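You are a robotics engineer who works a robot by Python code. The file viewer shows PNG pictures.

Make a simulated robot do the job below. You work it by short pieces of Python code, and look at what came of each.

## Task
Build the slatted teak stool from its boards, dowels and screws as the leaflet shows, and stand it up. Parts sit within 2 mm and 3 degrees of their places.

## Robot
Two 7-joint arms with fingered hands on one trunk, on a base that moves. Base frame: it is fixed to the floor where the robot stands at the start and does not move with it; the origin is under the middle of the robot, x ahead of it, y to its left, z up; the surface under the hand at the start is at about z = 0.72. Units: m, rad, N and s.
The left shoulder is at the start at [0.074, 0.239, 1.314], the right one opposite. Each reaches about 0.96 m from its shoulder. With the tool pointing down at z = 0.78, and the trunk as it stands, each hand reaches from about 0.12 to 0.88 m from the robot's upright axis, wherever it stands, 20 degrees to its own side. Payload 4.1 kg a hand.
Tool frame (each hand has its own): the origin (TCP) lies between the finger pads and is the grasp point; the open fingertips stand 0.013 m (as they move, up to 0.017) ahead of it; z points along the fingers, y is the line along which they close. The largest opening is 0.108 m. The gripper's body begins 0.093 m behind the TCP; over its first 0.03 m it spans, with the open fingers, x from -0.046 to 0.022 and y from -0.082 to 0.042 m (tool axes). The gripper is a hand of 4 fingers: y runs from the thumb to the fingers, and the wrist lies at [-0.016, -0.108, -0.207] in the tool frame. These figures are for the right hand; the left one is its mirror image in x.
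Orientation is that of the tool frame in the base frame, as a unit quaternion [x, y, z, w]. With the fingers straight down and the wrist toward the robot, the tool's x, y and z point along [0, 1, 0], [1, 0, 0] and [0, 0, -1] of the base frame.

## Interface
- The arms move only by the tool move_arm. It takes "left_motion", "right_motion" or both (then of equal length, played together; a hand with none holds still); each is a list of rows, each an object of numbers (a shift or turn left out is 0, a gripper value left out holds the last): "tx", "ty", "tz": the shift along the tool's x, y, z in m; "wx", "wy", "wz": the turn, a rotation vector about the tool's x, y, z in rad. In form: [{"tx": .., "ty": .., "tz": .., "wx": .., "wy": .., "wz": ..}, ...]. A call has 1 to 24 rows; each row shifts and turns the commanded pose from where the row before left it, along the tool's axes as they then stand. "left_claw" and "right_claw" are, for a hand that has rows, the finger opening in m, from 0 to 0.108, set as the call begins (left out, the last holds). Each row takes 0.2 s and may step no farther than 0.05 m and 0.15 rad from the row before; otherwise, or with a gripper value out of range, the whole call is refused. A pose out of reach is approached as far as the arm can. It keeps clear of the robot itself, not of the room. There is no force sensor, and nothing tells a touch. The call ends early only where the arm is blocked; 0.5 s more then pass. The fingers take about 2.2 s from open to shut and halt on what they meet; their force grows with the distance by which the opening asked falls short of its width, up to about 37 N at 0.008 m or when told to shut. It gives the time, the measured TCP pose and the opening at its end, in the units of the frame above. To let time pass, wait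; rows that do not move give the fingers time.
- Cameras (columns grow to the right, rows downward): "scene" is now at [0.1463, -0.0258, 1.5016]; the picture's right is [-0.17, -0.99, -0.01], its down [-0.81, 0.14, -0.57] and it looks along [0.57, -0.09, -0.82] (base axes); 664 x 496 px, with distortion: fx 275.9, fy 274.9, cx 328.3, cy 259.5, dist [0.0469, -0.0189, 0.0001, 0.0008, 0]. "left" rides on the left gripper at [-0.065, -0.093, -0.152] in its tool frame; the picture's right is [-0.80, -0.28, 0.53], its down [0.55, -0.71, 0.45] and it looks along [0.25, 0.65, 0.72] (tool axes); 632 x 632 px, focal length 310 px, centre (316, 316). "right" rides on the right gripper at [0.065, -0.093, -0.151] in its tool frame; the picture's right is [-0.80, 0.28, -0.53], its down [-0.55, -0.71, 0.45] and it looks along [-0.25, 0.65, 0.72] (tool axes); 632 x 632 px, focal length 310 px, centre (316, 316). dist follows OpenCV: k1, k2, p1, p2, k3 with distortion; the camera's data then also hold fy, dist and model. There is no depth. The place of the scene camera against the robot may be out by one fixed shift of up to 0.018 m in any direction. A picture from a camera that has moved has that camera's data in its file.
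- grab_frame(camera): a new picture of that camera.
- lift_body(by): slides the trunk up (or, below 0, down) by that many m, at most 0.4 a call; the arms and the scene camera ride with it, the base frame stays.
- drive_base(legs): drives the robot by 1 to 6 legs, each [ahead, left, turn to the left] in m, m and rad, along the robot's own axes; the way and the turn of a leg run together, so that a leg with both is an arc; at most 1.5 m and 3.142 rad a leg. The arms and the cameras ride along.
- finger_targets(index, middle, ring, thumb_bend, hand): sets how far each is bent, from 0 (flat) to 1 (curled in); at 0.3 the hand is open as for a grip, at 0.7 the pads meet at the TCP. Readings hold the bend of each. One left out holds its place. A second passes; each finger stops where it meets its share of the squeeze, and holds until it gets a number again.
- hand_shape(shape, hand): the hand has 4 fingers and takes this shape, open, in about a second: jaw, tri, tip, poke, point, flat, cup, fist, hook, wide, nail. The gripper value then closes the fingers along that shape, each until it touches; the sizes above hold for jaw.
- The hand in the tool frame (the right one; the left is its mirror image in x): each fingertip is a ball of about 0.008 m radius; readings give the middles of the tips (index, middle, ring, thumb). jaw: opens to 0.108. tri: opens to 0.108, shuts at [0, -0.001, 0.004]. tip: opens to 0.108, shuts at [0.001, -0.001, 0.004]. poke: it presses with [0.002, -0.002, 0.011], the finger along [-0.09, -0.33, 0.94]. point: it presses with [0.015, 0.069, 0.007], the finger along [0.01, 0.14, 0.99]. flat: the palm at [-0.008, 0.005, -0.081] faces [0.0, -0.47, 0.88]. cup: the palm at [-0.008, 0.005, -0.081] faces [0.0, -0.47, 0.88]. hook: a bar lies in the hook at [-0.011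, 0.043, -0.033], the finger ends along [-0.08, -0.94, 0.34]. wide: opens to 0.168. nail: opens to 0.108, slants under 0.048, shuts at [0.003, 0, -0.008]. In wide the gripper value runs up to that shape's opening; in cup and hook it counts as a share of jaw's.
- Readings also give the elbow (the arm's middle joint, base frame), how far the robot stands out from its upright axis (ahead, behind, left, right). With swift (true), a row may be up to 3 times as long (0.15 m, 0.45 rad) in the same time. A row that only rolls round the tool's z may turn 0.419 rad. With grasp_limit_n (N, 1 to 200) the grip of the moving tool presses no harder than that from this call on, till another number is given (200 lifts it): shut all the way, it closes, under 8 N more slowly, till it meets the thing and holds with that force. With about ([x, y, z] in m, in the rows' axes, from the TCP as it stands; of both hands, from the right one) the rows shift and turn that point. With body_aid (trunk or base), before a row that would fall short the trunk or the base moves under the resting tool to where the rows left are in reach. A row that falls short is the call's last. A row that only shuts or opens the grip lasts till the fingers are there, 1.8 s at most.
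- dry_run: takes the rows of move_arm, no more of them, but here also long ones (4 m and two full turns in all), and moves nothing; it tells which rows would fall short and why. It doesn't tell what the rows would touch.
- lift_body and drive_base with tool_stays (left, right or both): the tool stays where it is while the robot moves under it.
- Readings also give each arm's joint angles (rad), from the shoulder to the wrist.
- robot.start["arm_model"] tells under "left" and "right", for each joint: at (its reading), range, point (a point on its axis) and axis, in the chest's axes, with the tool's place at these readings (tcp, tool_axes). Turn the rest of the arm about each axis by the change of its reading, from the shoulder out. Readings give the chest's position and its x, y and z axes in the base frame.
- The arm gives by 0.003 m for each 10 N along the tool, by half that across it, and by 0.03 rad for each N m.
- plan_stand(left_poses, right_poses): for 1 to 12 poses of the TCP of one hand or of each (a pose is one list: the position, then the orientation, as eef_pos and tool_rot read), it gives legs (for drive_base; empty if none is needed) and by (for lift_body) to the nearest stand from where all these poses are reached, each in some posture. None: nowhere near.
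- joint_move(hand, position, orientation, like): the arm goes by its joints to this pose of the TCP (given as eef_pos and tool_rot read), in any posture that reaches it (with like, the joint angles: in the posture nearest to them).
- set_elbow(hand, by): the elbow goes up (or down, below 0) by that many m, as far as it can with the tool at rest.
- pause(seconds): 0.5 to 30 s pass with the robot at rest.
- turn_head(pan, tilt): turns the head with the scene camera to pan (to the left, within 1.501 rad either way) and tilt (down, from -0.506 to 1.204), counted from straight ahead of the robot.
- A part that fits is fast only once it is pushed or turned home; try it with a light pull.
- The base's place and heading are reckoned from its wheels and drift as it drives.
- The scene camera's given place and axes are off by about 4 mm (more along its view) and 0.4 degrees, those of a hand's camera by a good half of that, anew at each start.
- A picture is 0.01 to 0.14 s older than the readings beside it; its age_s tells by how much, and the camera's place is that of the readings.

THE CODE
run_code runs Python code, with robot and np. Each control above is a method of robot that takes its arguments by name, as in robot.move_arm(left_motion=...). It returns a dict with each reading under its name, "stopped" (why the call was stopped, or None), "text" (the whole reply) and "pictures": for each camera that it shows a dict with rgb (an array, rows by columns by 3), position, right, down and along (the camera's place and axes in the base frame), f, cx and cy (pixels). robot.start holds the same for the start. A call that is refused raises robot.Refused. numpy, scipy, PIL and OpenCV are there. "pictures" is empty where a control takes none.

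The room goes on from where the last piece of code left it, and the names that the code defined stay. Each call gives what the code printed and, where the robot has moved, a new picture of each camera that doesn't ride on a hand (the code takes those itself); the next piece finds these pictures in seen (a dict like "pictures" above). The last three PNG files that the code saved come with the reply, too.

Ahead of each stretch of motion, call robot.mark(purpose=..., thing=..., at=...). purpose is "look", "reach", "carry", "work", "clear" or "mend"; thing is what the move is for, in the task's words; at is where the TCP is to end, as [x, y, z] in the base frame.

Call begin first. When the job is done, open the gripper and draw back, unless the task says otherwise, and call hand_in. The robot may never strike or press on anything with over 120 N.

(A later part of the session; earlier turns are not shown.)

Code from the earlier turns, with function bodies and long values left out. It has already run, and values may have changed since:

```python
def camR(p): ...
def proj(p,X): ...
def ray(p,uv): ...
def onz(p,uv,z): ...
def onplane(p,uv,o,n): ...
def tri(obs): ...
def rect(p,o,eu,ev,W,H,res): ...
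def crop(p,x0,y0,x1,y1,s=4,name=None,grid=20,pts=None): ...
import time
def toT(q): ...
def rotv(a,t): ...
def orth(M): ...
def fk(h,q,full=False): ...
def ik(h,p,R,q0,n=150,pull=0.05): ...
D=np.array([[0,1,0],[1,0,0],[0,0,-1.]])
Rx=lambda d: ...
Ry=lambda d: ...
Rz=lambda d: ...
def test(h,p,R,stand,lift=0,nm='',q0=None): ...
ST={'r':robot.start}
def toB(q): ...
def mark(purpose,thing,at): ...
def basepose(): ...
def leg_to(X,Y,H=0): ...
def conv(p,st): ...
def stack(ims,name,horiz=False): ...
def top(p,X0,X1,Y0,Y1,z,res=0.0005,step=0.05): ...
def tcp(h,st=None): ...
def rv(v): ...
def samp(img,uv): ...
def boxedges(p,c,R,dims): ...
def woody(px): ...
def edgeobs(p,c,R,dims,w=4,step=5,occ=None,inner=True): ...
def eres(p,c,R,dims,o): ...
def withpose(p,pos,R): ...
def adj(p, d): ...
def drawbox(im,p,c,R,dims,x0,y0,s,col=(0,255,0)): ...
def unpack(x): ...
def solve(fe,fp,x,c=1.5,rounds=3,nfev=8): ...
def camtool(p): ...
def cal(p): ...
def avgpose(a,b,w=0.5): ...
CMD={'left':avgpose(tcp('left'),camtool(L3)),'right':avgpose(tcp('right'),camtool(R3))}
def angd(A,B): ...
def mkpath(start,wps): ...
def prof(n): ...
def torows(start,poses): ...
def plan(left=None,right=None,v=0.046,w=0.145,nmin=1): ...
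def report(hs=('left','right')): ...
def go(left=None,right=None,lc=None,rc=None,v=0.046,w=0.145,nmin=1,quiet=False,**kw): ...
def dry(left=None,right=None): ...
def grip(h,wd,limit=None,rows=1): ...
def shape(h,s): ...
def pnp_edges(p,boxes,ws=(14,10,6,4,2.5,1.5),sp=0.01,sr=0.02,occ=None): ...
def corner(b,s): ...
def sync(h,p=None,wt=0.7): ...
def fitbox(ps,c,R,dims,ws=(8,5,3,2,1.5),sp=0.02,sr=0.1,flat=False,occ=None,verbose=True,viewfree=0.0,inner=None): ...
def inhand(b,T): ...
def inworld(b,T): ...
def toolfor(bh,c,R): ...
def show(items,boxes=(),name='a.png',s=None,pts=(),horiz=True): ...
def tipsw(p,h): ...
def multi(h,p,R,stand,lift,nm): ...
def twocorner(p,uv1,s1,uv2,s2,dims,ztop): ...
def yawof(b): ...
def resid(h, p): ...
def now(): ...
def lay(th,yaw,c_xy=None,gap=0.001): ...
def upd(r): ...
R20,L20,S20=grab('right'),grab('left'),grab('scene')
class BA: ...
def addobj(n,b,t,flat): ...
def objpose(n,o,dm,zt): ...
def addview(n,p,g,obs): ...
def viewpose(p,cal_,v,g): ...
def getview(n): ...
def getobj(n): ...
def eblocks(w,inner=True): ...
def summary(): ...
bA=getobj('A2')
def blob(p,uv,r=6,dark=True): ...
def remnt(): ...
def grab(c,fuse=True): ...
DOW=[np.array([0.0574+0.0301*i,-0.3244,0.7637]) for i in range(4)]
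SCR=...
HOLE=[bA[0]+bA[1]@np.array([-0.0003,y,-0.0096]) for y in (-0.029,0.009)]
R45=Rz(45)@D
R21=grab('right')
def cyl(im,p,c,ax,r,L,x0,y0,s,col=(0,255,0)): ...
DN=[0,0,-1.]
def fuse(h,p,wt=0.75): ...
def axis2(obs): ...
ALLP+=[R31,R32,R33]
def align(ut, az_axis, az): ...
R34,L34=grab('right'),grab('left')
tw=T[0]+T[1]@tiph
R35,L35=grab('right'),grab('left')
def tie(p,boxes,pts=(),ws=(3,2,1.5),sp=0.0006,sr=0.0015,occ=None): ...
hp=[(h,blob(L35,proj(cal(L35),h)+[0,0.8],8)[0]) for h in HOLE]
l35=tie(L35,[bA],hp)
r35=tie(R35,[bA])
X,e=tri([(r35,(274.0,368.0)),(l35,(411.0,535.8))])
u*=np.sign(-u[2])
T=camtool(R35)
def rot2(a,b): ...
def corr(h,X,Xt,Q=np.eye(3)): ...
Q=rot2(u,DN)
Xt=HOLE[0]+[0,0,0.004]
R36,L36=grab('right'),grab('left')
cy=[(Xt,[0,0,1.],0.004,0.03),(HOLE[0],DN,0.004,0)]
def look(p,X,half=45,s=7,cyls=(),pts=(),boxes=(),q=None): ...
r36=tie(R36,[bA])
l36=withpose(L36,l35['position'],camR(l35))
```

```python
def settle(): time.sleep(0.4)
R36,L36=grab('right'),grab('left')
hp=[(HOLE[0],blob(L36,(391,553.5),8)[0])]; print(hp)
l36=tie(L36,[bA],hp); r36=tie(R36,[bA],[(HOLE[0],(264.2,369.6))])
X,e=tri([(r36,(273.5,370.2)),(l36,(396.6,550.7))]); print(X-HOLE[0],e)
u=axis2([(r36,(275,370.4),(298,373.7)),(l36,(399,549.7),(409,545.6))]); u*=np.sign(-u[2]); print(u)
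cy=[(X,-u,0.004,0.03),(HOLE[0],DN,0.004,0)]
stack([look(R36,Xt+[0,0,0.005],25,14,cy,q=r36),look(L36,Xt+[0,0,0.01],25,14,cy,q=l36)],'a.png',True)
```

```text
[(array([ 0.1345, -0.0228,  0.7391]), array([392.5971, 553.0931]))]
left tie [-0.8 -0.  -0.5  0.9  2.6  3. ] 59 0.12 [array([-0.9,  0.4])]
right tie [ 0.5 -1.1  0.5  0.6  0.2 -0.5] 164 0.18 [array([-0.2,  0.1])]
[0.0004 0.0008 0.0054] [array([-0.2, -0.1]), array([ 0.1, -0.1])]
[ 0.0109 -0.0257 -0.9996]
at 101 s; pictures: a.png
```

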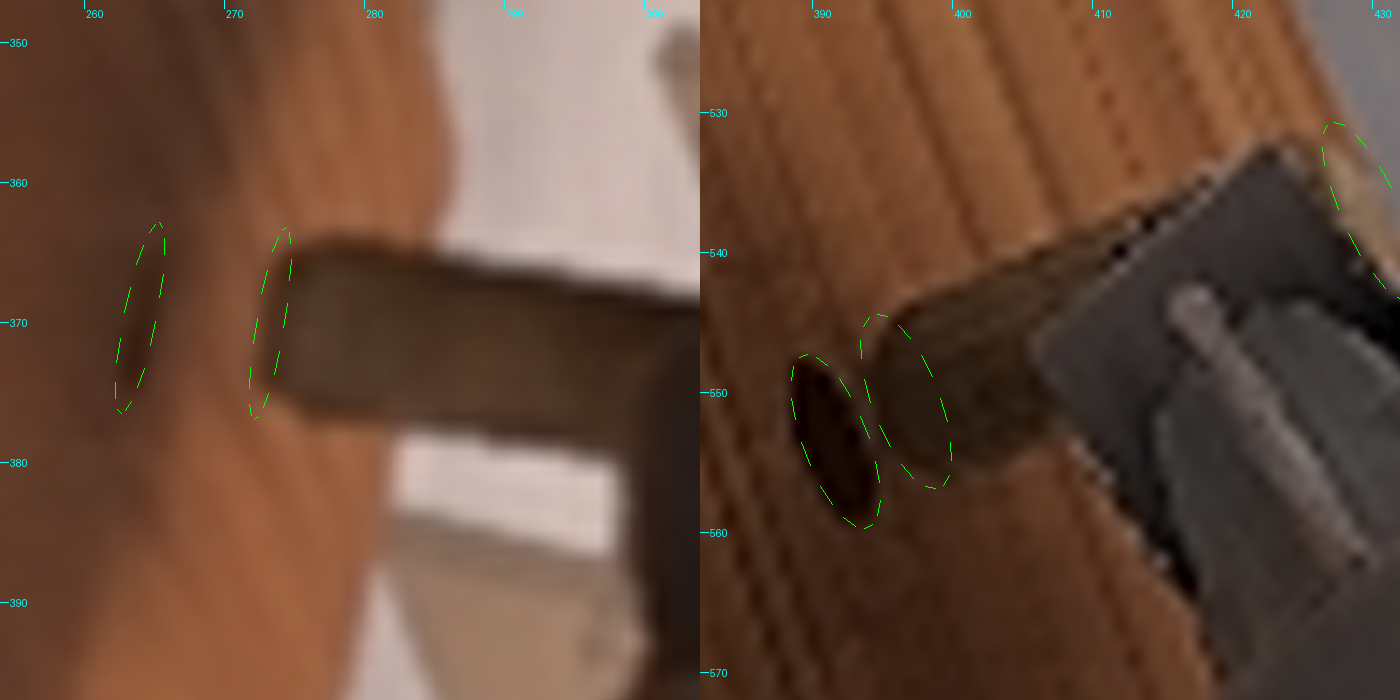

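```python
p,R=CMD['right']; d=np.array([-0.0002,-0.0006,0])
mark('work','dowel',p+d+[0,0,-0.0115])
go(right=[(p+d+[0,0,-0.003],R),(p+d+[0,0,-0.0115],R)],v=0.003); print(ST['r']['right_fingertips'])
settle(); R37,L37=grab('right'),grab('left')
r37=tie(R37,[bA]); l37=withpose(L37,l36['position'],camR(l36))
cy=[(HOLE[0]-[0,0,0.006],[0,0,1.],0.004,0.03),(HOLE[0],DN,0.004,0)]
stack([look(R37,Xt+[0,0,0.005],30,11,cy,q=r37),look(L37,Xt+[0,0,0.008],30,11,cy,q=l37)],'a.png',True)
```

```text
rows 5 t 102.1
right tcp [ 0.1361 -0.0219  0.7558] off(mm) [ 0.6 -0.5 -1. ] rot(mrad) [-2. -4. -1.] grip 0.0 q [ 0.03  0.27 -0.93  1.11 -2.02 -0.5   1.3 ]
[[0.0039, 0.0071, -0.0085], [-0.0097, -0.0036, -0.0578], [-0.0263, -0.0072, -0.0661], [0.0025, -0.0092, -0.0082]]
right tie [ 0.9 -1.4  0.1  1.4  1.5 -0.4] 146 0.13 []
at 102 s; pictures: scene, a.png
```

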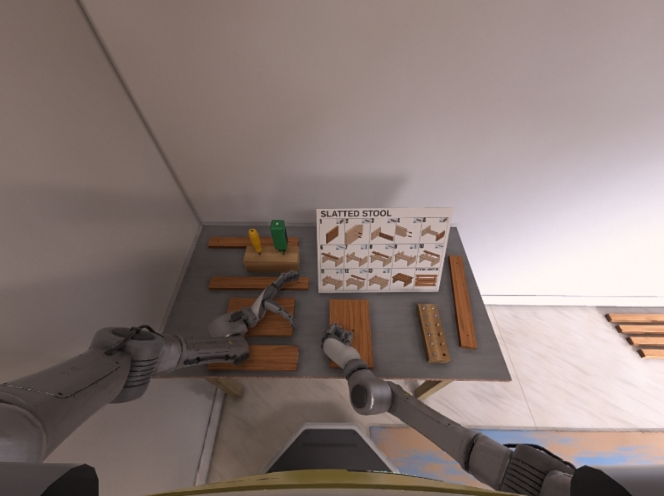

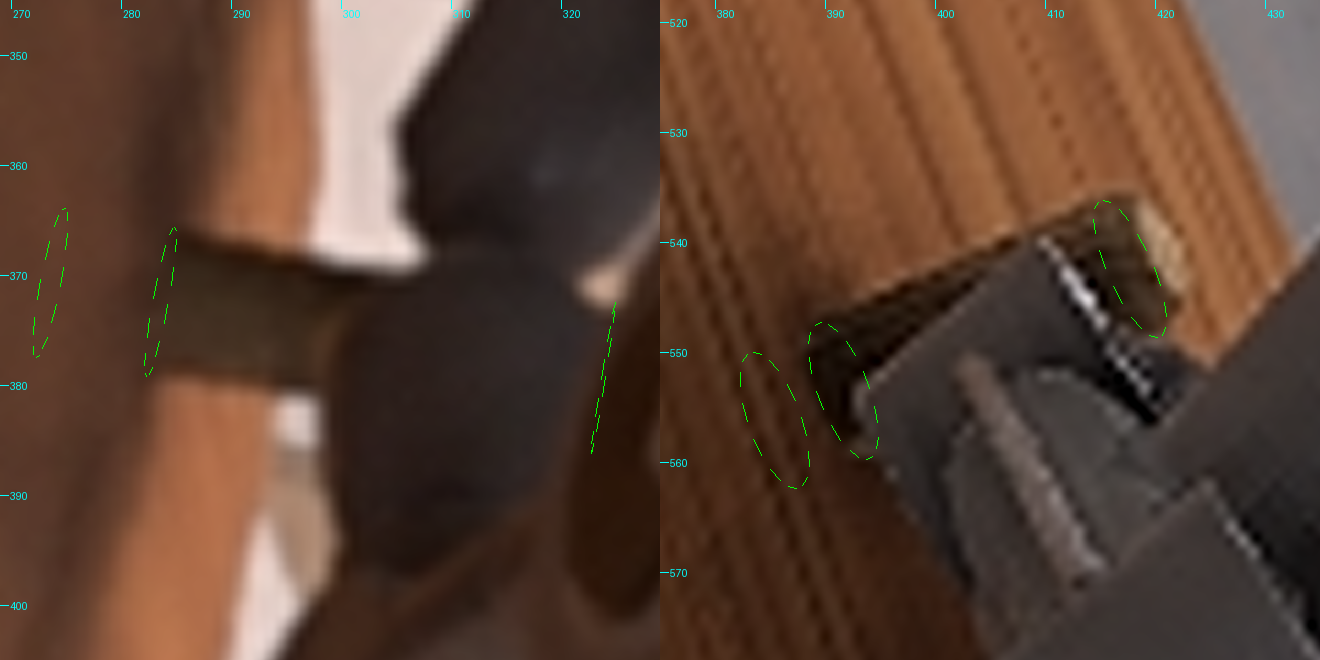

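```python
mark('clear','dowel',CMD['right'][0]+[-0.02,0,0.04])
grip('right',0.02,limit=200)
p,R=CMD['right']
go(right=[(p+[-0.008,0,0.008],R),(p+[-0.02,-0.01,0.05],R)],quiet=True)
settle(); L38=grab('left'); l38=withpose(L38,l36['position'],camR(l36))
shape('right','tri'); shape('left','poke')
R38=grab('right'); fuse('right',R38,0.6); fuse('left',L38,0.6)
POKE={'left':np.array([-0.002,-0.002,0.011]),'right':np.array([0.002,-0.002,0.011])}
RL=Rz(-20)@D
mark('reach','dowel',DOW[1])
go(left=[((0.19,0.06,0.825),Rx(-40)@Rz(-8)@D),(HOLE[0]+[0,0,0.027+0.012]-RL@POKE['left'],RL)],right=[((0.10,-0.17,0.83),Rz(35)@Rx(-25)@D),(DOW[1]+[0,0,0.02],D)],rc=0.018)
settle(); R39,L39=grab('right'),grab('left'); print(ST['r']['right_fingertips'],ST['r']['left_fingertips'])
cy=[(HOLE[0]-[0,0,0.0035],[0,0,1.],0.004,0.03),(HOLE[0],DN,0.004,0)]
stack([look(L38,HOLE[0]+[0,0,0.013],30,8,cy,q=l38),look(L39,HOLE[0]+[0,0,0.025],45,6,cy,tipsw(L39,'left')),look(R39,DOW[1],45,6,[(DOW[1],DN,0.004,0.0137)],tipsw(R39,'right'))],'a.png',True)
```

```text
right grip 0.0193 bend [0.71, 0.93, 0.95, 0.28] tips [[0.0028, 0.0181, -0.0083], [-0.008, -0.0043, -0.0522], [-0.0269, -0.0081, -0.0605], [-0.0007, -0.0181, -0.0078]]
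right tri 0.1019 [[0.0085, 0.0615, 0.0041], [-0.0107, 0.0574, 0.004], [-0.0269, -0.0081, -0.0605], [-0.0064, -0.06, 0.0015]]
left poke 0.0 [[-0.0019, 0.0057, 0.0051], [0.0107, -0.004, -0.0492], [0.0268, -0.0076, -0.0551], [-0.007, -0.0013, -0.0424]]
rows 13 t 110.8
left tcp [ 0.1356 -0.0231  0.7894] off(mm) [-1.5 -1.6  0.3] rot(mrad) [-3. -7.  4.] grip 0.0 q [ 0.13  0.12 -0.98  1.5  -0.29 -0.96  0.82]
right tcp [ 0.0875 -0.3251  0.783 ] off(mm) [-0.  -0.7 -0.7] rot(mrad) [-2.  1.  2.] grip 0.0186 q [-0.3   0.38 -0.3   1.79  0.04 -0.79  0.38]
[[0.0101, 0.0157, 0.0036], [-0.0107, 0.0169, 0.0036], [-0.0269, -0.0081, -0.0605], [-0.0002, -0.0171, 0.003]] [[-0.0028, 0.0008, 0.0038], [0.0096, -0.0041, -0.0506], [0.0273, -0.0075, -0.0592], [-0.0063, -0.0026, -0.0441]]
at 111 s; pictures: scene, a.png
```

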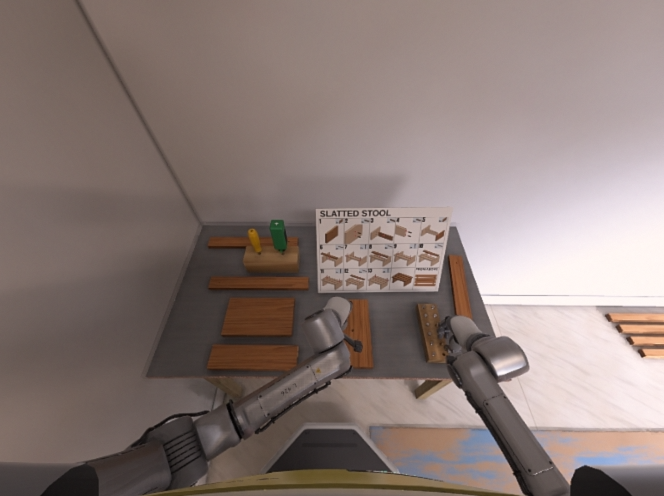

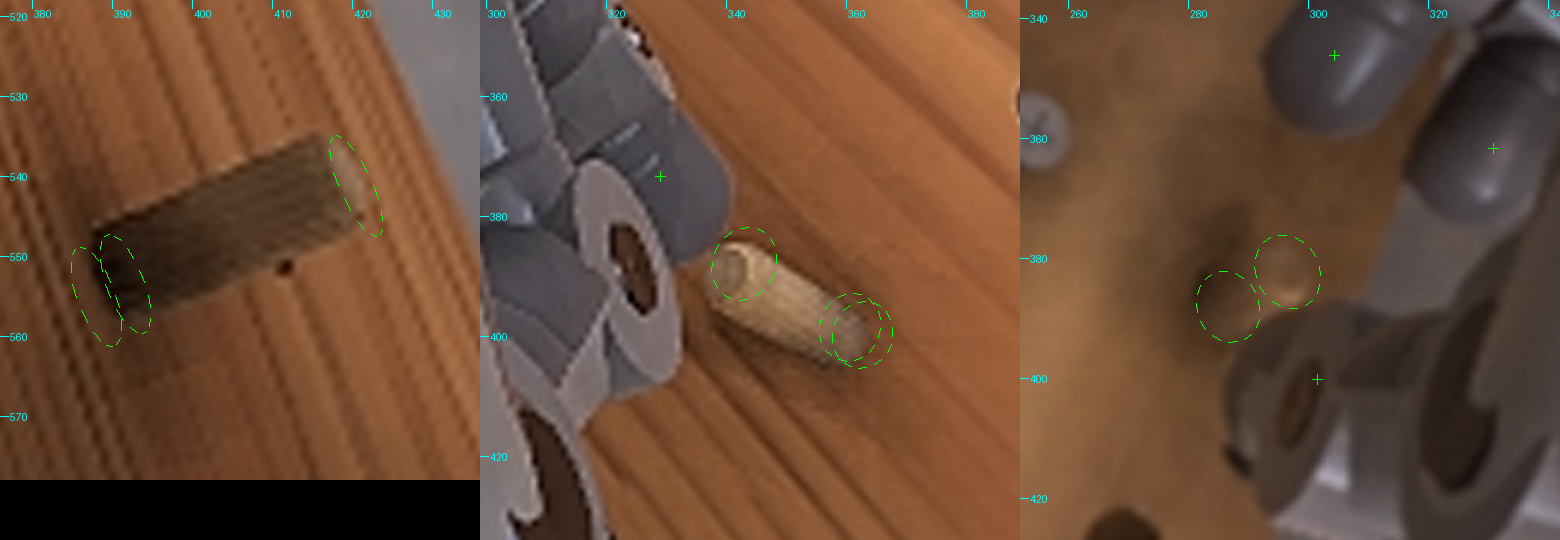

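```python
ALLP+=[R34,R35,R36,R37,R38,R39,L35,L38,L39]
fuse('left',L39,1.0); fuse('right',R39,0.6)
top1=onz(cal(L39),(341.3,388.5),0.7391+0.0265); print(top1-HOLE[0])
PK=np.array([-0.0025,-0.001,0.0125])
pl=top1-RL@PK
mark('work','dowel',pl-[0,0,0.012])
TRI=np.array([-0.0003,0.001,0.004])
tg=DOW[1]-D@TRI; tg[2]=0.7628
go(left=[(pl+[0,0,0.003],RL),(pl-[0,0,0.012],RL)],right=[(tg,D)],v=0.005)
print(ST['r']['left_fingertips'],ST['r']['right_fingertips'])
settle(); R40,L40=grab('right'),grab('left')
cy=[(HOLE[0]-[0,0,0.012],[0,0,1.],0.004,0.03),(HOLE[0],DN,0.004,0)]
stack([look(L40,HOLE[0]+[0,0,0.015],35,8,cy,tipsw(L40,'left')[:1]),look(R40,DOW[1],35,8,[(DOW[1],DN,0.004,0.0137)],tipsw(R40,'right'))],'a.png',True)
print(tipsw(L40,'left')[0]-HOLE[0])
```

```text
[0.0007 0.0011 0.0265]
rows 6 t 112.5
left tcp [ 0.1383 -0.0205  0.7707] off(mm) [ 1.3 -0.9  4.6] rot(mrad) [-6.  1. -8.] grip 0.0 q [ 0.14  0.12 -0.97  1.43 -0.28 -0.9   0.82]
right tcp [ 0.0872 -0.3243  0.7643] off(mm) [ 0.7 -0.2  1.5] rot(mrad) [-2.  1.  2.] grip 0.0186 q [-0.28  0.36 -0.3   1.73  0.04 -0.74  0.37]
[[-0.0034, -0.0013, 0.003], [0.0096, -0.0041, -0.0506], [0.0273, -0.0075, -0.0592], [-0.0063, -0.0026, -0.0441]] [[0.0101, 0.0157, 0.0036], [-0.0107, 0.0169, 0.0036], [-0.0269, -0.0081, -0.0605], [-0.0002, -0.0171, 0.003]]
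[ 0.0012 -0.0008  0.0285]
at 113 s; pictures: scene, a.png
```

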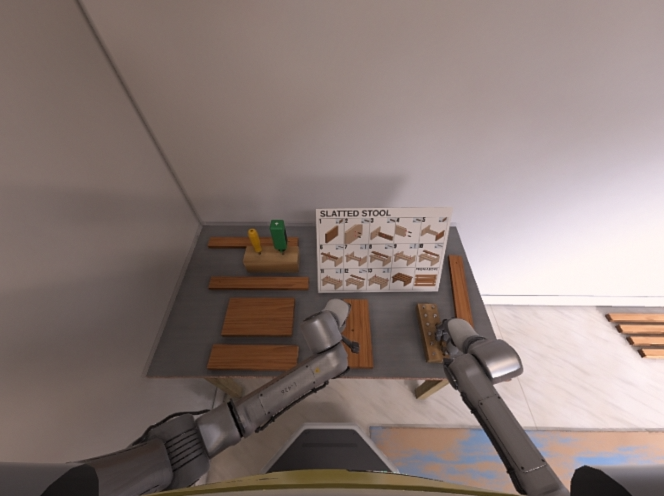

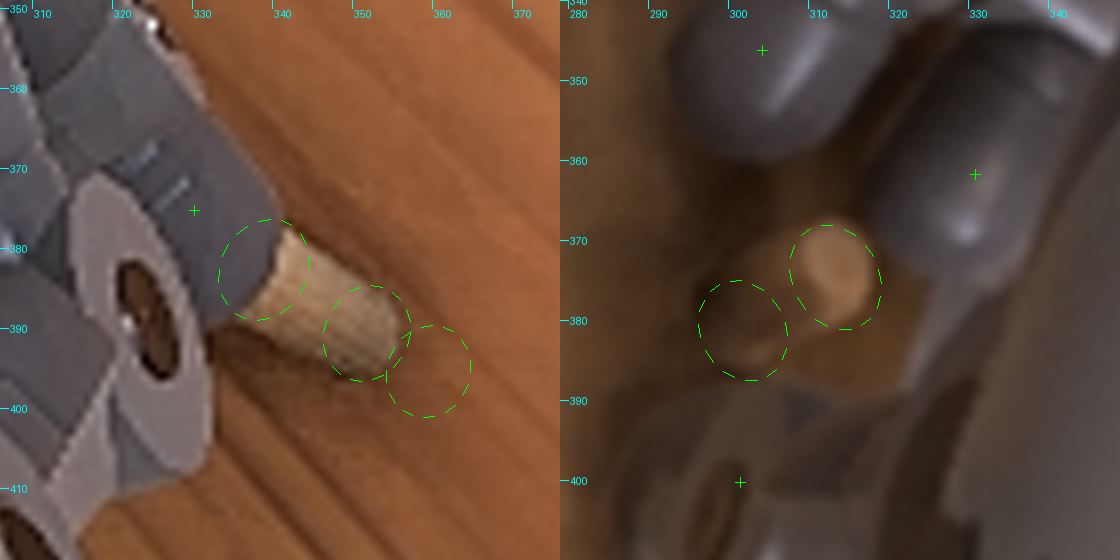

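```python
go(left=[(CMD['left'][0]-[0,0,0.007],RL)],right=[(CMD['right'][0]-[0,0,0.0012],D)],v=0.004)
settle(); L41=grab('left'); print(tipsw(L41,'left')[0]-HOLE[0], L41['st']['left_fingertips'][0])
look(L41,HOLE[0]+[0,0,0.015],35,8,cy,tipsw(L41,'left')[:1]).save('a.png')
```

```text
rows 2 t 113.7
left tcp [ 0.1391 -0.0225  0.7661] off(mm) [ 2.  -2.9  7. ] rot(mrad) [-9. -0. -4.] grip 0.0 q [ 0.14  0.11 -0.97  1.4  -0.29 -0.88  0.83]
right tcp [ 0.087  -0.3241  0.7648] off(mm) [0.5 0.  3.2] rot(mrad) [-2.  1.  2.] grip 0.0164 q [-0.28  0.36 -0.3   1.73  0.04 -0.74  0.37]
[ 0.0012 -0.002   0.0238] [-0.0034, -0.0013, 0.003]
at 115 s; pictures: scene, a.png
```

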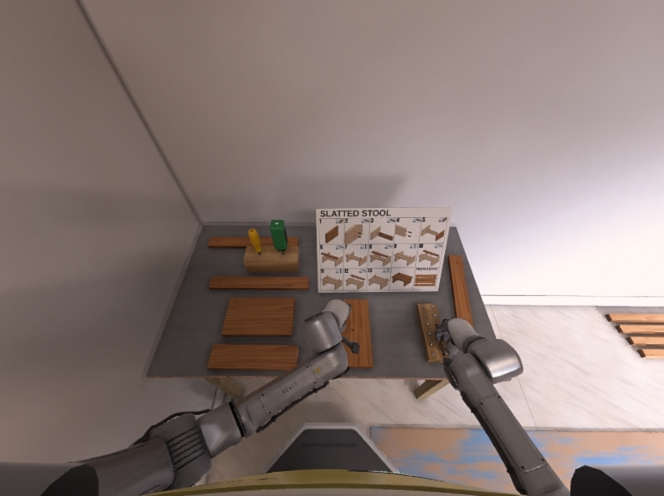

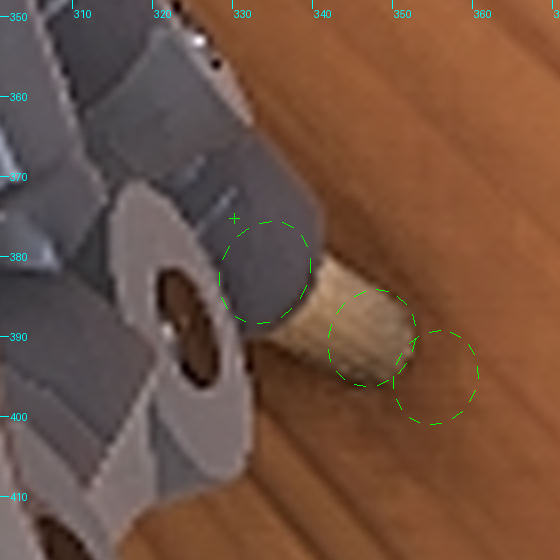

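```python
go(left=[(CMD['left'][0]-[0.001,-0.001,0.005],RL)],right=[(CMD['right'][0]+[0,0,0.003],D)],v=0.004)
settle(); L42=grab('left'); print(tipsw(L42,'left')[0]-HOLE[0], L42['st']['left_fingertips'][0])
print(proj(cal(L41),HOLE[0]),proj(cal(L42),HOLE[0]))
stack([crop(p,315,360,365,410,10,grid=10) for p in (L41,L42)],'a.png',True)
```

```text
rows 2 t 116.4
left tcp [ 0.1375 -0.0176  0.7537] off(mm) [ 1.5  1.1 -0.4] rot(mrad) [-5.  4. -6.] grip 0.0 q [ 0.13  0.11 -0.97  1.37 -0.3  -0.86  0.84]
right tcp [ 0.0851 -0.3232  0.7642] off(mm) [-1.4  0.9 -0.4] rot(mrad) [-2.  1.  2.] grip 0.0184 q [-0.29  0.36 -0.3   1.74  0.04 -0.74  0.37]
[0.0051 0.0013 0.0106] [-0.0027, 0.0033, 0.0043]
[347.4108 390.2397] [342.5948 378.968 ]
at 117 s; pictures: scene, a.png
```

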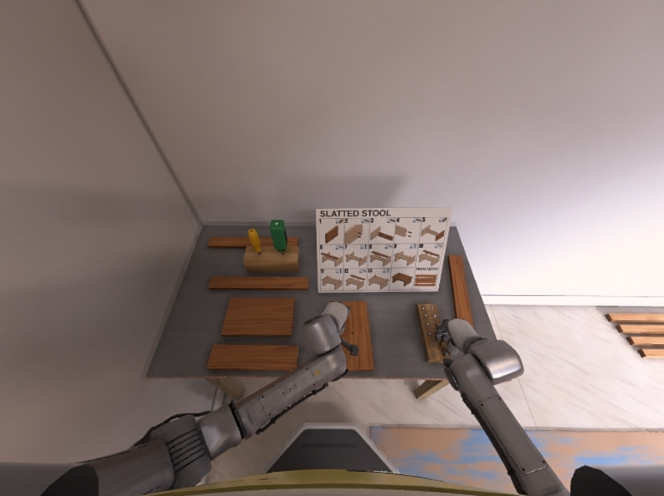

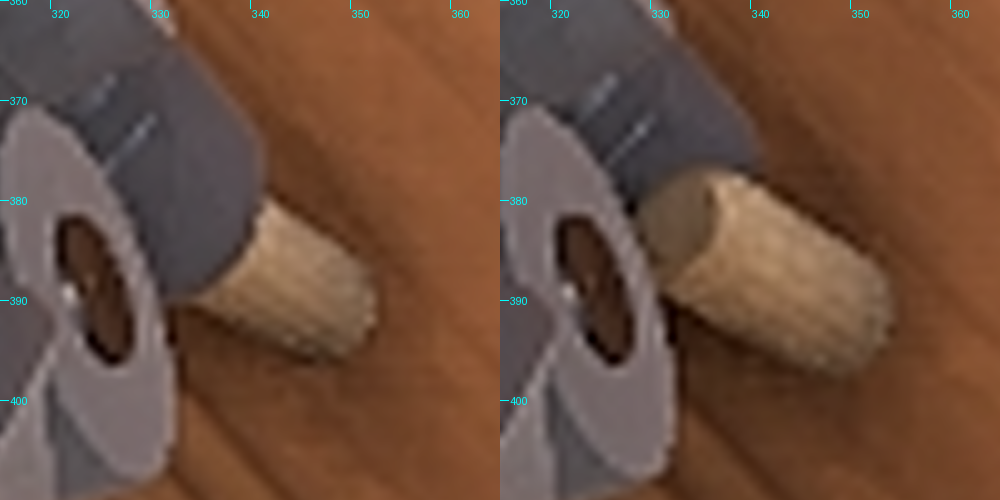

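```python
p,R=CMD['left']
mark('clear','dowel',(0.14,0.10,0.81))
go(left=[(p+[0.003,0.001,0.025],R),((0.14,0.04,0.805),Rz(-10)@Rx(-30)@D),((0.14,0.10,0.81),Rx(-60)@D)])
mark('reach','dowel',CMD['right'][0])
r=grip('right',0.0,limit=8,rows=4); print(r['t']); report(['right'])
settle(); R43=grab('right'); T0=camtool(R43); top_h=T0[1].T@(DOW[1]-T0[0]); print(top_h)
L43=grab('left')
g=(bA[0]+[-0.007,-0.002,0],bA[1],bA[2]); b=fitbox([L43],*g,ws=(10,6,3,2,1.5),flat=True,viewfree=1); print(b[0],yawof(b))
HL=[np.array([-0.0003,y,-0.0096]) for y in (-0.029,0.009)]
H=[b[0]+b[1]@h for h in HL]
stack([look(L43,H[0],120,3,boxes=[b]),look(L43,H[0]+[0,-0.015,0.005],30,12,[(H[0],[0,0,1.],0.004,0.018),(H[1],DN,0.004,0)]),],'a.png',True)
look(R43,DOW[1],35,8,[(DOW[1],DN,0.004,0.0137)],tipsw(R43,'right')).save('b.png')
```

```text
rows 10 t 119.6
left tcp [0.1418 0.1006 0.8104] off(mm) [1.8 0.6 0.4] rot(mrad) [ 6.  3. -4.] grip 0.0 q [ 0.11  0.62 -0.98  1.56  0.86  0.03  0.85]
right grip 0.0001 bend [0.7, 0.72, 1.0, 0.7] tips [[0.0095, 0.0068, 0.004], [-0.01, 0.0039, 0.0023], [-0.0269, -0.0047, -0.0703], [0.0028, -0.0055, 0.0025]]
121.9
right tcp [ 0.0872 -0.323   0.7662] off(mm) [0.7 1.1 1.6] rot(mrad) [-2.  1.  2.] grip 0.0001 q [-0.29  0.36 -0.3   1.73  0.04 -0.74  0.37]
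[-0.0019  0.0013  0.002 ]
fit shift mm [-4.   3.9  0.5] turn deg [0.1  0.06 2.3 ] n [201] med [0.14] sd [0.63 0.59 0.46] [0.08 0.09 0.1 ]
[ 0.1235 -0.0499  0.7301] 1.6685022215048257
at 124 s; pictures: scene, a.png, b.png
```

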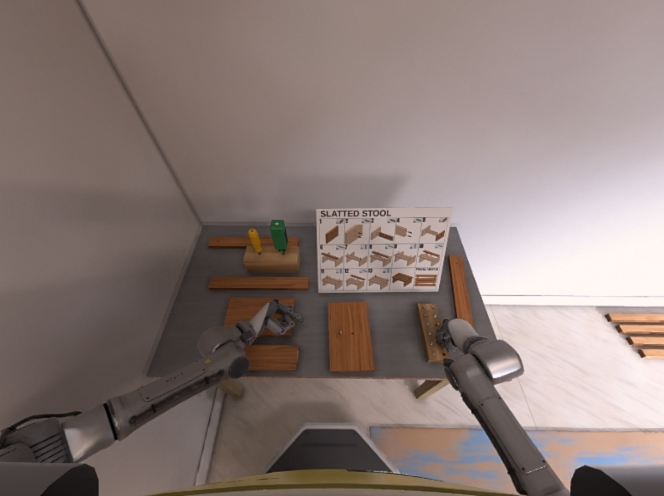

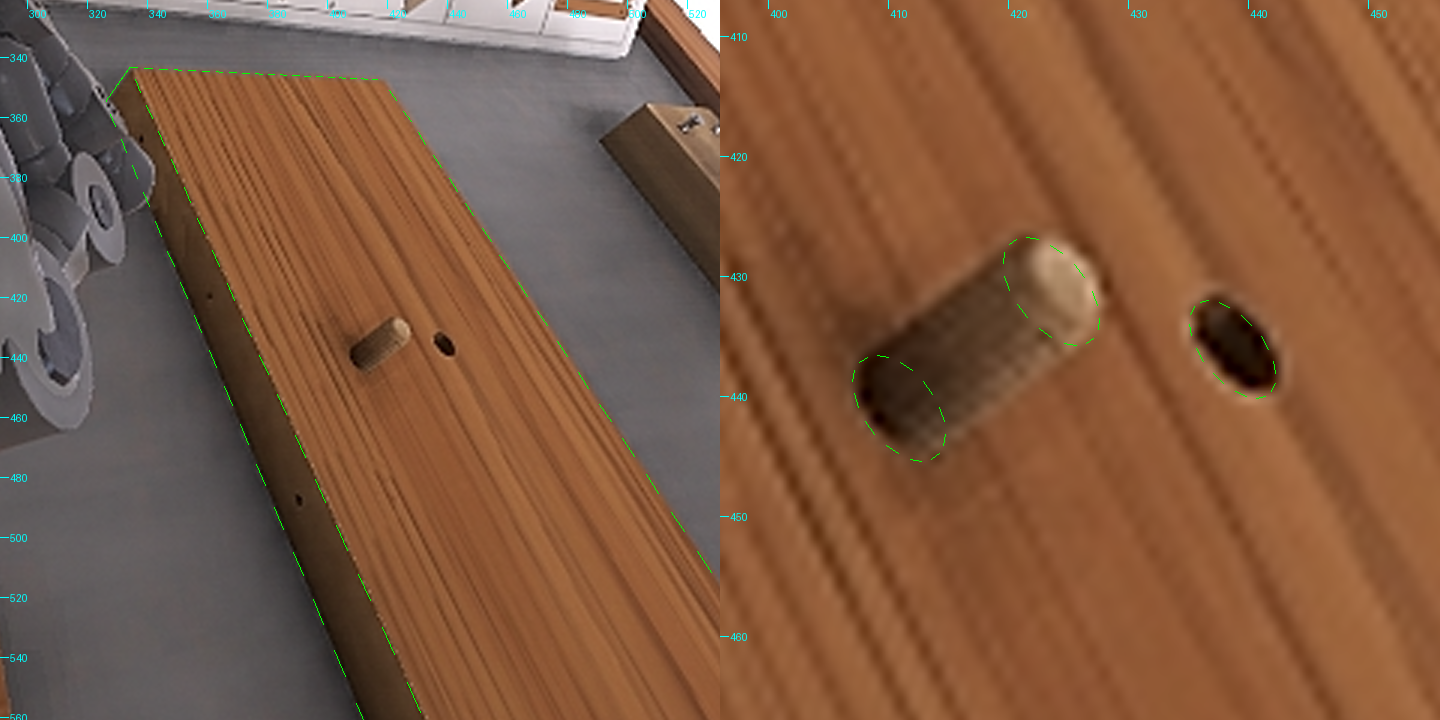

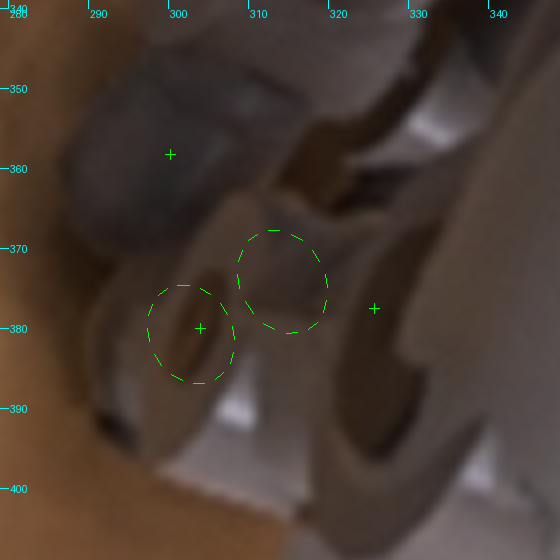

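```python
bA=b; HOLE=H
print(proj(cal(L43),DOW[1]))
stack([look(L43,DOW[1],30,12,[(DOW[1],DN,0.004,0.0137)],tipsw(R43,'right')),look(R43,DOW[1],45,8)],'a.png',True)
```

```text
[607.2015 436.1531]
at 124 s; pictures: a.png
```

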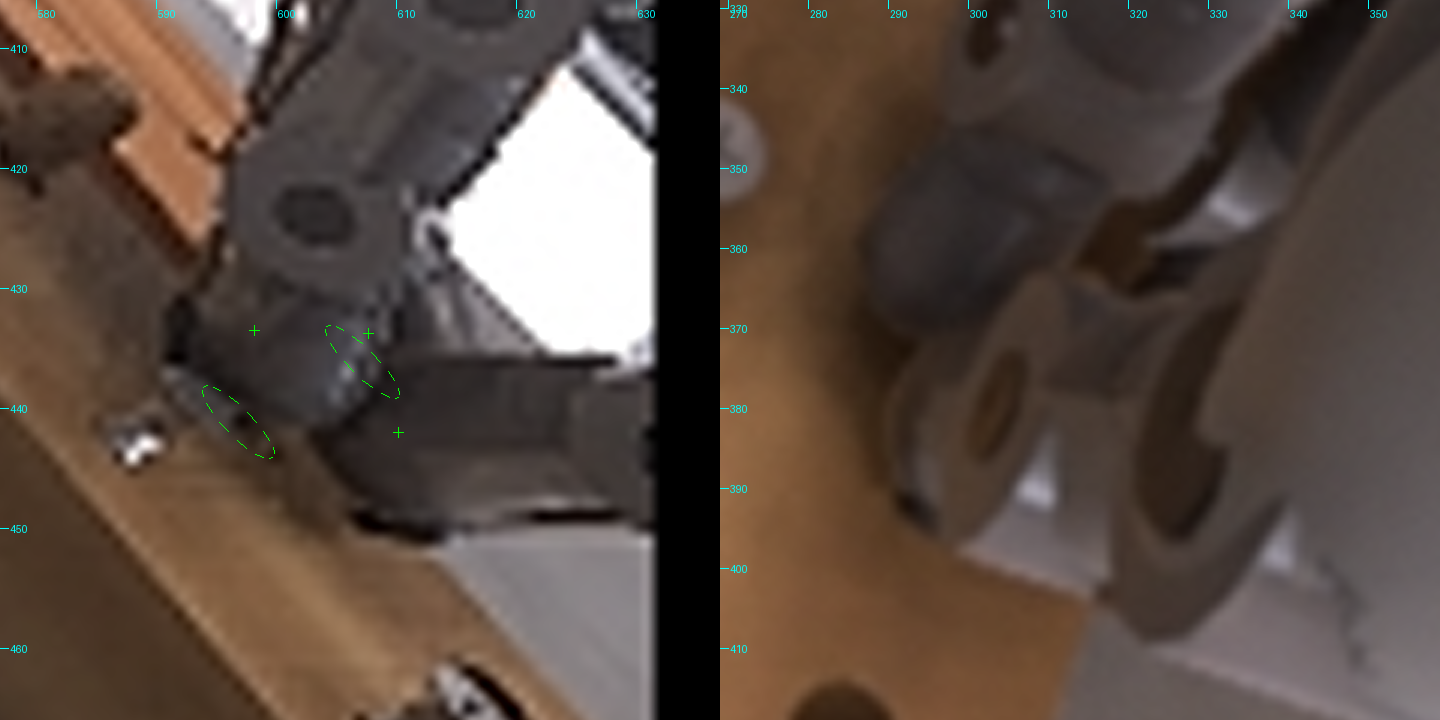

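```python
print('screw1 model',proj(cal(R43),SCR[1]),'hole1 model',proj(cal(R43),DOW[0]-[0,0,0.0137]))
mark('carry','dowel',CMD['right'][0]+[0,0,0.035])
go(right=[(CMD['right'][0]+[0,0,0.011],D)],v=0.005); print(ST['r']['right_fingertips'])
settle(); R44,L44=grab('right'),grab('left')
cyr=[(DOW[1],DN,0.004,0.0137),(DOW[0]-[0,0,0.0137],DN,0.004,0),(SCR[0],DN,0.0044,0),(SCR[1],DN,0.0044,0)]
stack([look(L44,DOW[1],30,12,cyr),look(R44,DOW[1]+[-0.012,0.012,0],60,6,cyr)],'a.png',True)
```

```text
screw1 model [268.9729 348.4102] hole1 model [286.1668 425.1424]
rows 3 t 125.2
right tcp [ 0.0869 -0.3216  0.775 ] off(mm) [ 0.4  2.5 -0.6] rot(mrad) [-2.  1.  2.] grip 0.0001 q [-0.29  0.37 -0.3   1.77  0.04 -0.77  0.37]
[[0.0095, 0.0068, 0.004], [-0.0107, 0.0027, 0.0027], [-0.0269, -0.0047, -0.0703], [0.002, -0.0033, 0.002]]
at 125 s; pictures: scene, a.png
```

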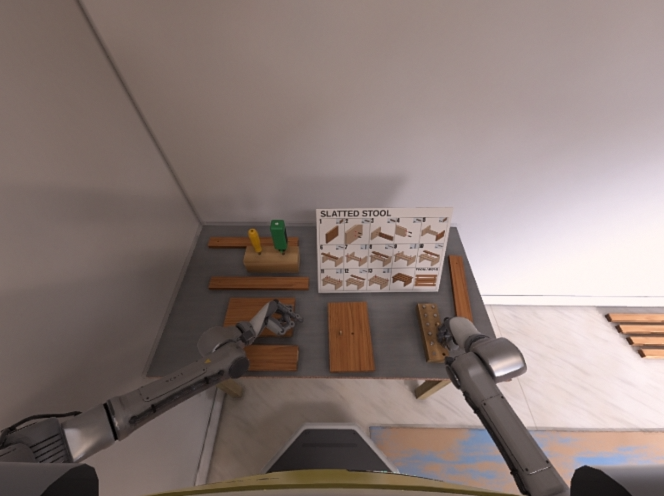

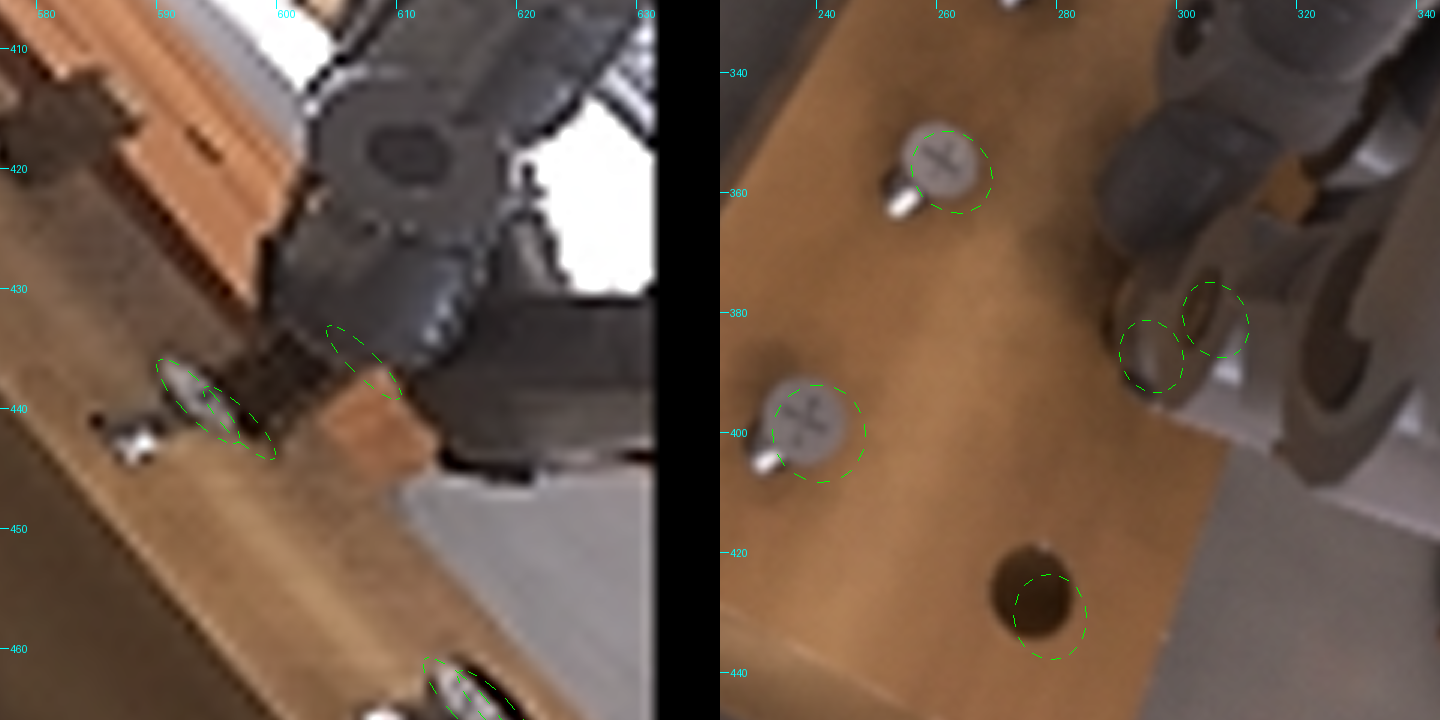

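```python
mark('mend','dowel',CMD['right'][0]-[0,0,0.01])
go(right=[(CMD['right'][0]+[0.001,0,-0.0105],D)],v=0.005)
grip('right',0.018)
settle(); R45_,L45=grab('right'),grab('left'); report(['right'])
stack([look(L45,DOW[1],30,12,cyr),look(R45_,DOW[1]+[-0.012,0.012,0],60,6,cyr,tipsw(R45_,'right'))],'a.png',True)
```

```text
rows 3 t 126.3
right tcp [ 0.0885 -0.3237  0.7665] off(mm) [1.  0.4 1.4] rot(mrad) [-4.  1.  2.] grip 0.0001 q [-0.28  0.36 -0.3   1.73  0.04 -0.74  0.37]
right grip 0.0162 bend [0.63, 0.63, 0.95, 0.64] tips [[0.0105, 0.017, 0.0057], [-0.0095, 0.0165, 0.005], [-0.0274, -0.0088, -0.0602], [-0.0014, -0.0183, 0.0034]]
right tcp [ 0.0879 -0.3227  0.7659] off(mm) [0.4 1.4 0.8] rot(mrad) [-2.  1.  2.] grip 0.0162 q [-0.28  0.36 -0.3   1.73  0.04 -0.74  0.37]
at 130 s; pictures: scene, a.png
```

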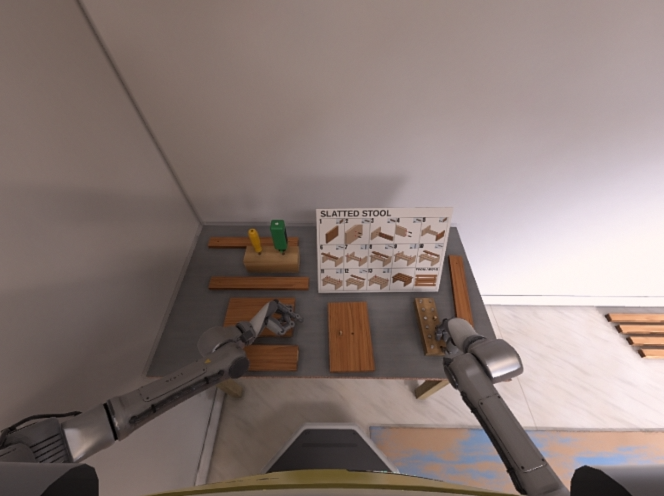

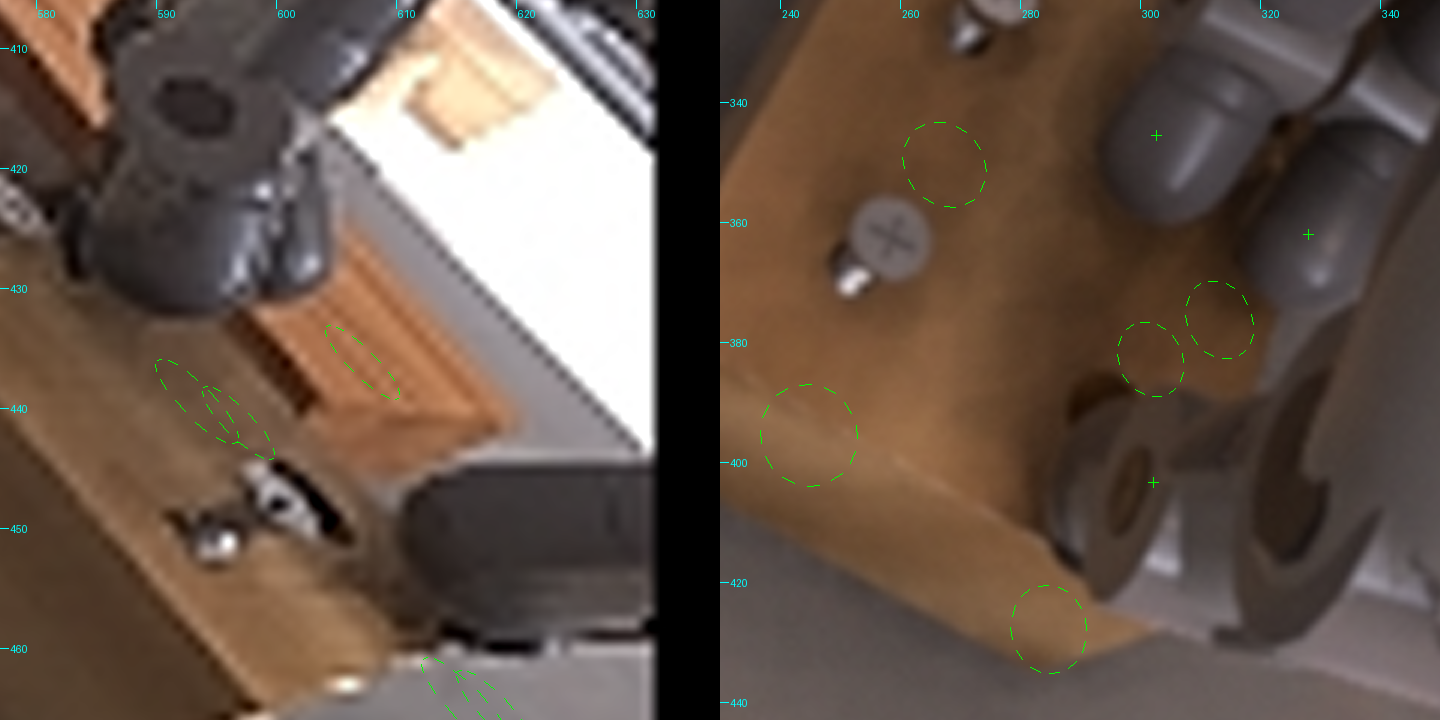

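```python
RACK0=fitbox([R20,L20,R21],np.array([0.1328,-0.3089,0.735]),Rz(-0.3),[0.18,0.061,0.03],ws=(4,2,1.5),flat=True,viewfree=1)
print(RACK0[0],yawof(RACK0))
DOWr=[RACK0[1].T@(d-RACK0[0]) for d in DOW]; SCRr=[RACK0[1].T@(d-RACK0[0]) for d in SCR]
p,R=CMD['right']
go(right=[(p+[-0.003,0,0.008],R),(p+[0.012,0,0.034],Rz(20)@D)],v=0.012)
shape('right','tip')
settle(); R46,L46=grab('right'),grab('left')
rk=fitbox([R46,L46],RACK0[0]+[0.021,0.003,0],RACK0[1],RACK0[2],ws=(8,5,3,2,1.5),flat=True,viewfree=1); print(rk[0],yawof(rk))
def rackitems(rk):
    global DOW,SCR
    DOW=[rk[0]+rk[1]@d for d in DOWr]; SCR=[rk[0]+rk[1]@d for d in SCRr]
    for d in DOW: d[2]=0.7637
    for d in SCR: d[2]=0.7597
    return [(d,DN,0.004,0.0137) for d in DOW]+[(d,DN,0.0044,0) for d in SCR]
cyr=rackitems(rk)
stack([look(R46,DOW[1],90,4,cyr,boxes=[rk]),look(L46,DOW[1]+[0.02,0.02,0],70,5,cyr,boxes=[rk])],'a.png',True)
```

```text
fit shift mm [ 0.8 -0.1 -0.4] turn deg [ 0.07 -0.02 -0.07] n [89, 87, 47] med [0.08, 0.21, 0.11] sd [0.39 0.42 0.38] [0.12 0.1  0.1 ]
[ 0.1336 -0.309   0.7346] -0.3666968892141718
rows 6 t 135.0
right tcp [ 0.1011 -0.3226  0.7982] off(mm) [ 1.6  1.5 -0.9] rot(mrad) [-2.  0. -0.] grip 0.0161 q [-0.21  0.64 -0.45  1.83  0.37 -0.71  0.17]
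right tip 0.0986 [[0.0002, 0.0609, 0.0026], [-0.01, -0.005, -0.0456], [-0.0274, -0.0088, -0.0602], [-0.007, -0.0593, 0.0027]]
fit shift mm [-0.   0.2 -0. ] turn deg [ 0.01 -0.01  1.18] n [97, 96] med [0.04, 0.24] sd [0.48 0.54 0.41] [0.13 0.09 0.09]
[ 0.1546 -0.3058  0.7346] 0.8138638205430284
at 136 s; pictures: scene, a.png
```

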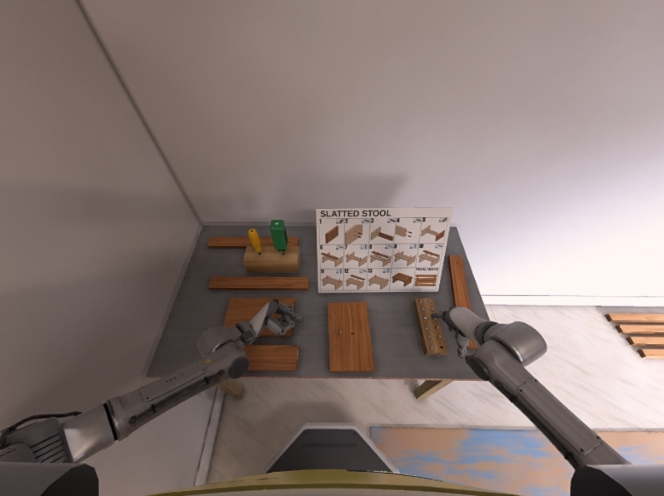

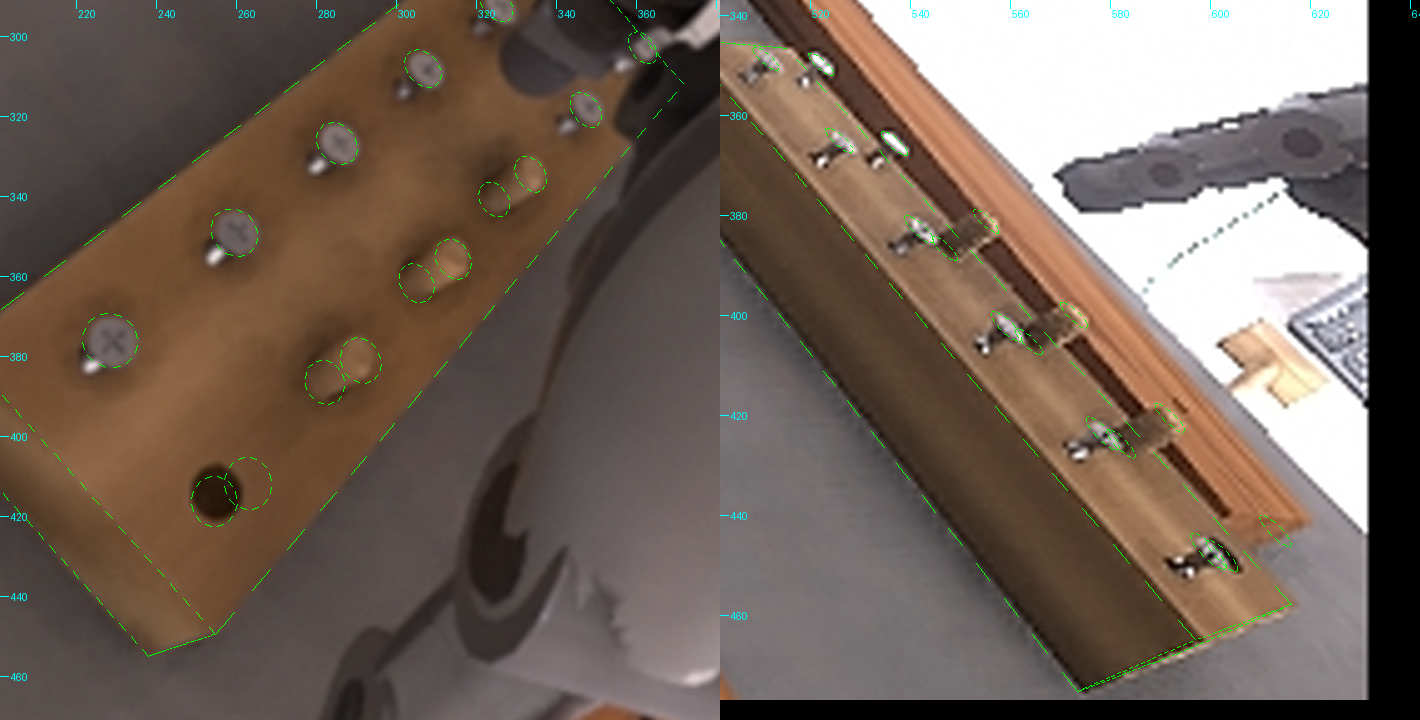

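```python
ALLP+=[R43,R44,R46,L43]
fuse('right',R46,0.6)
PIN=np.array([0.0012,-0.001,0.004])
tg=DOW[1]-R45@PIN; tg[2]=0.7648
mark('reach','dowel',tg)
go(right=[(tg+[0,0,0.018],R45)],rc=0.019,nmin=8)
settle(); R47=grab('right'); fuse('right',R47,0.7)
go(right=[(tg+[0,0,0.001],R45)],v=0.01)
settle(); R48=grab('right'); print(ST['r']['right_fingertips'])
T=camtool(R48); w_=T[0]+T[1]@PIN; w_[2]=0.7637
stack([look(R47,DOW[1],25,14,cyr),look(R48,DOW[1],25,14,[(w_,DN,0.004,0.0137)],tipsw(R48,'right'))],'a.png',True)
```

```text
rows 8 t 139.1
right tcp [ 0.1115 -0.3228  0.7829] off(mm) [ 1.1 -0.5  0.1] rot(mrad) [-0.  2. -1.] grip 0.0195 q [ 0.02  0.91 -0.76  1.74  0.86 -0.5  -0.24]
rows 2 t 140.0
right tcp [ 0.1098 -0.3214  0.7681] off(mm) [-0.6  0.9  2.3] rot(mrad) [-0. -0.  2.] grip 0.0194 q [ 0.03  0.89 -0.78  1.69  0.87 -0.47 -0.27]
[[0.0004, 0.0163, 0.0042], [-0.0091, -0.0043, -0.0512], [-0.0273, -0.0077, -0.06], [-0.001, -0.0181, 0.0032]]
at 140 s; pictures: scene, a.png
```

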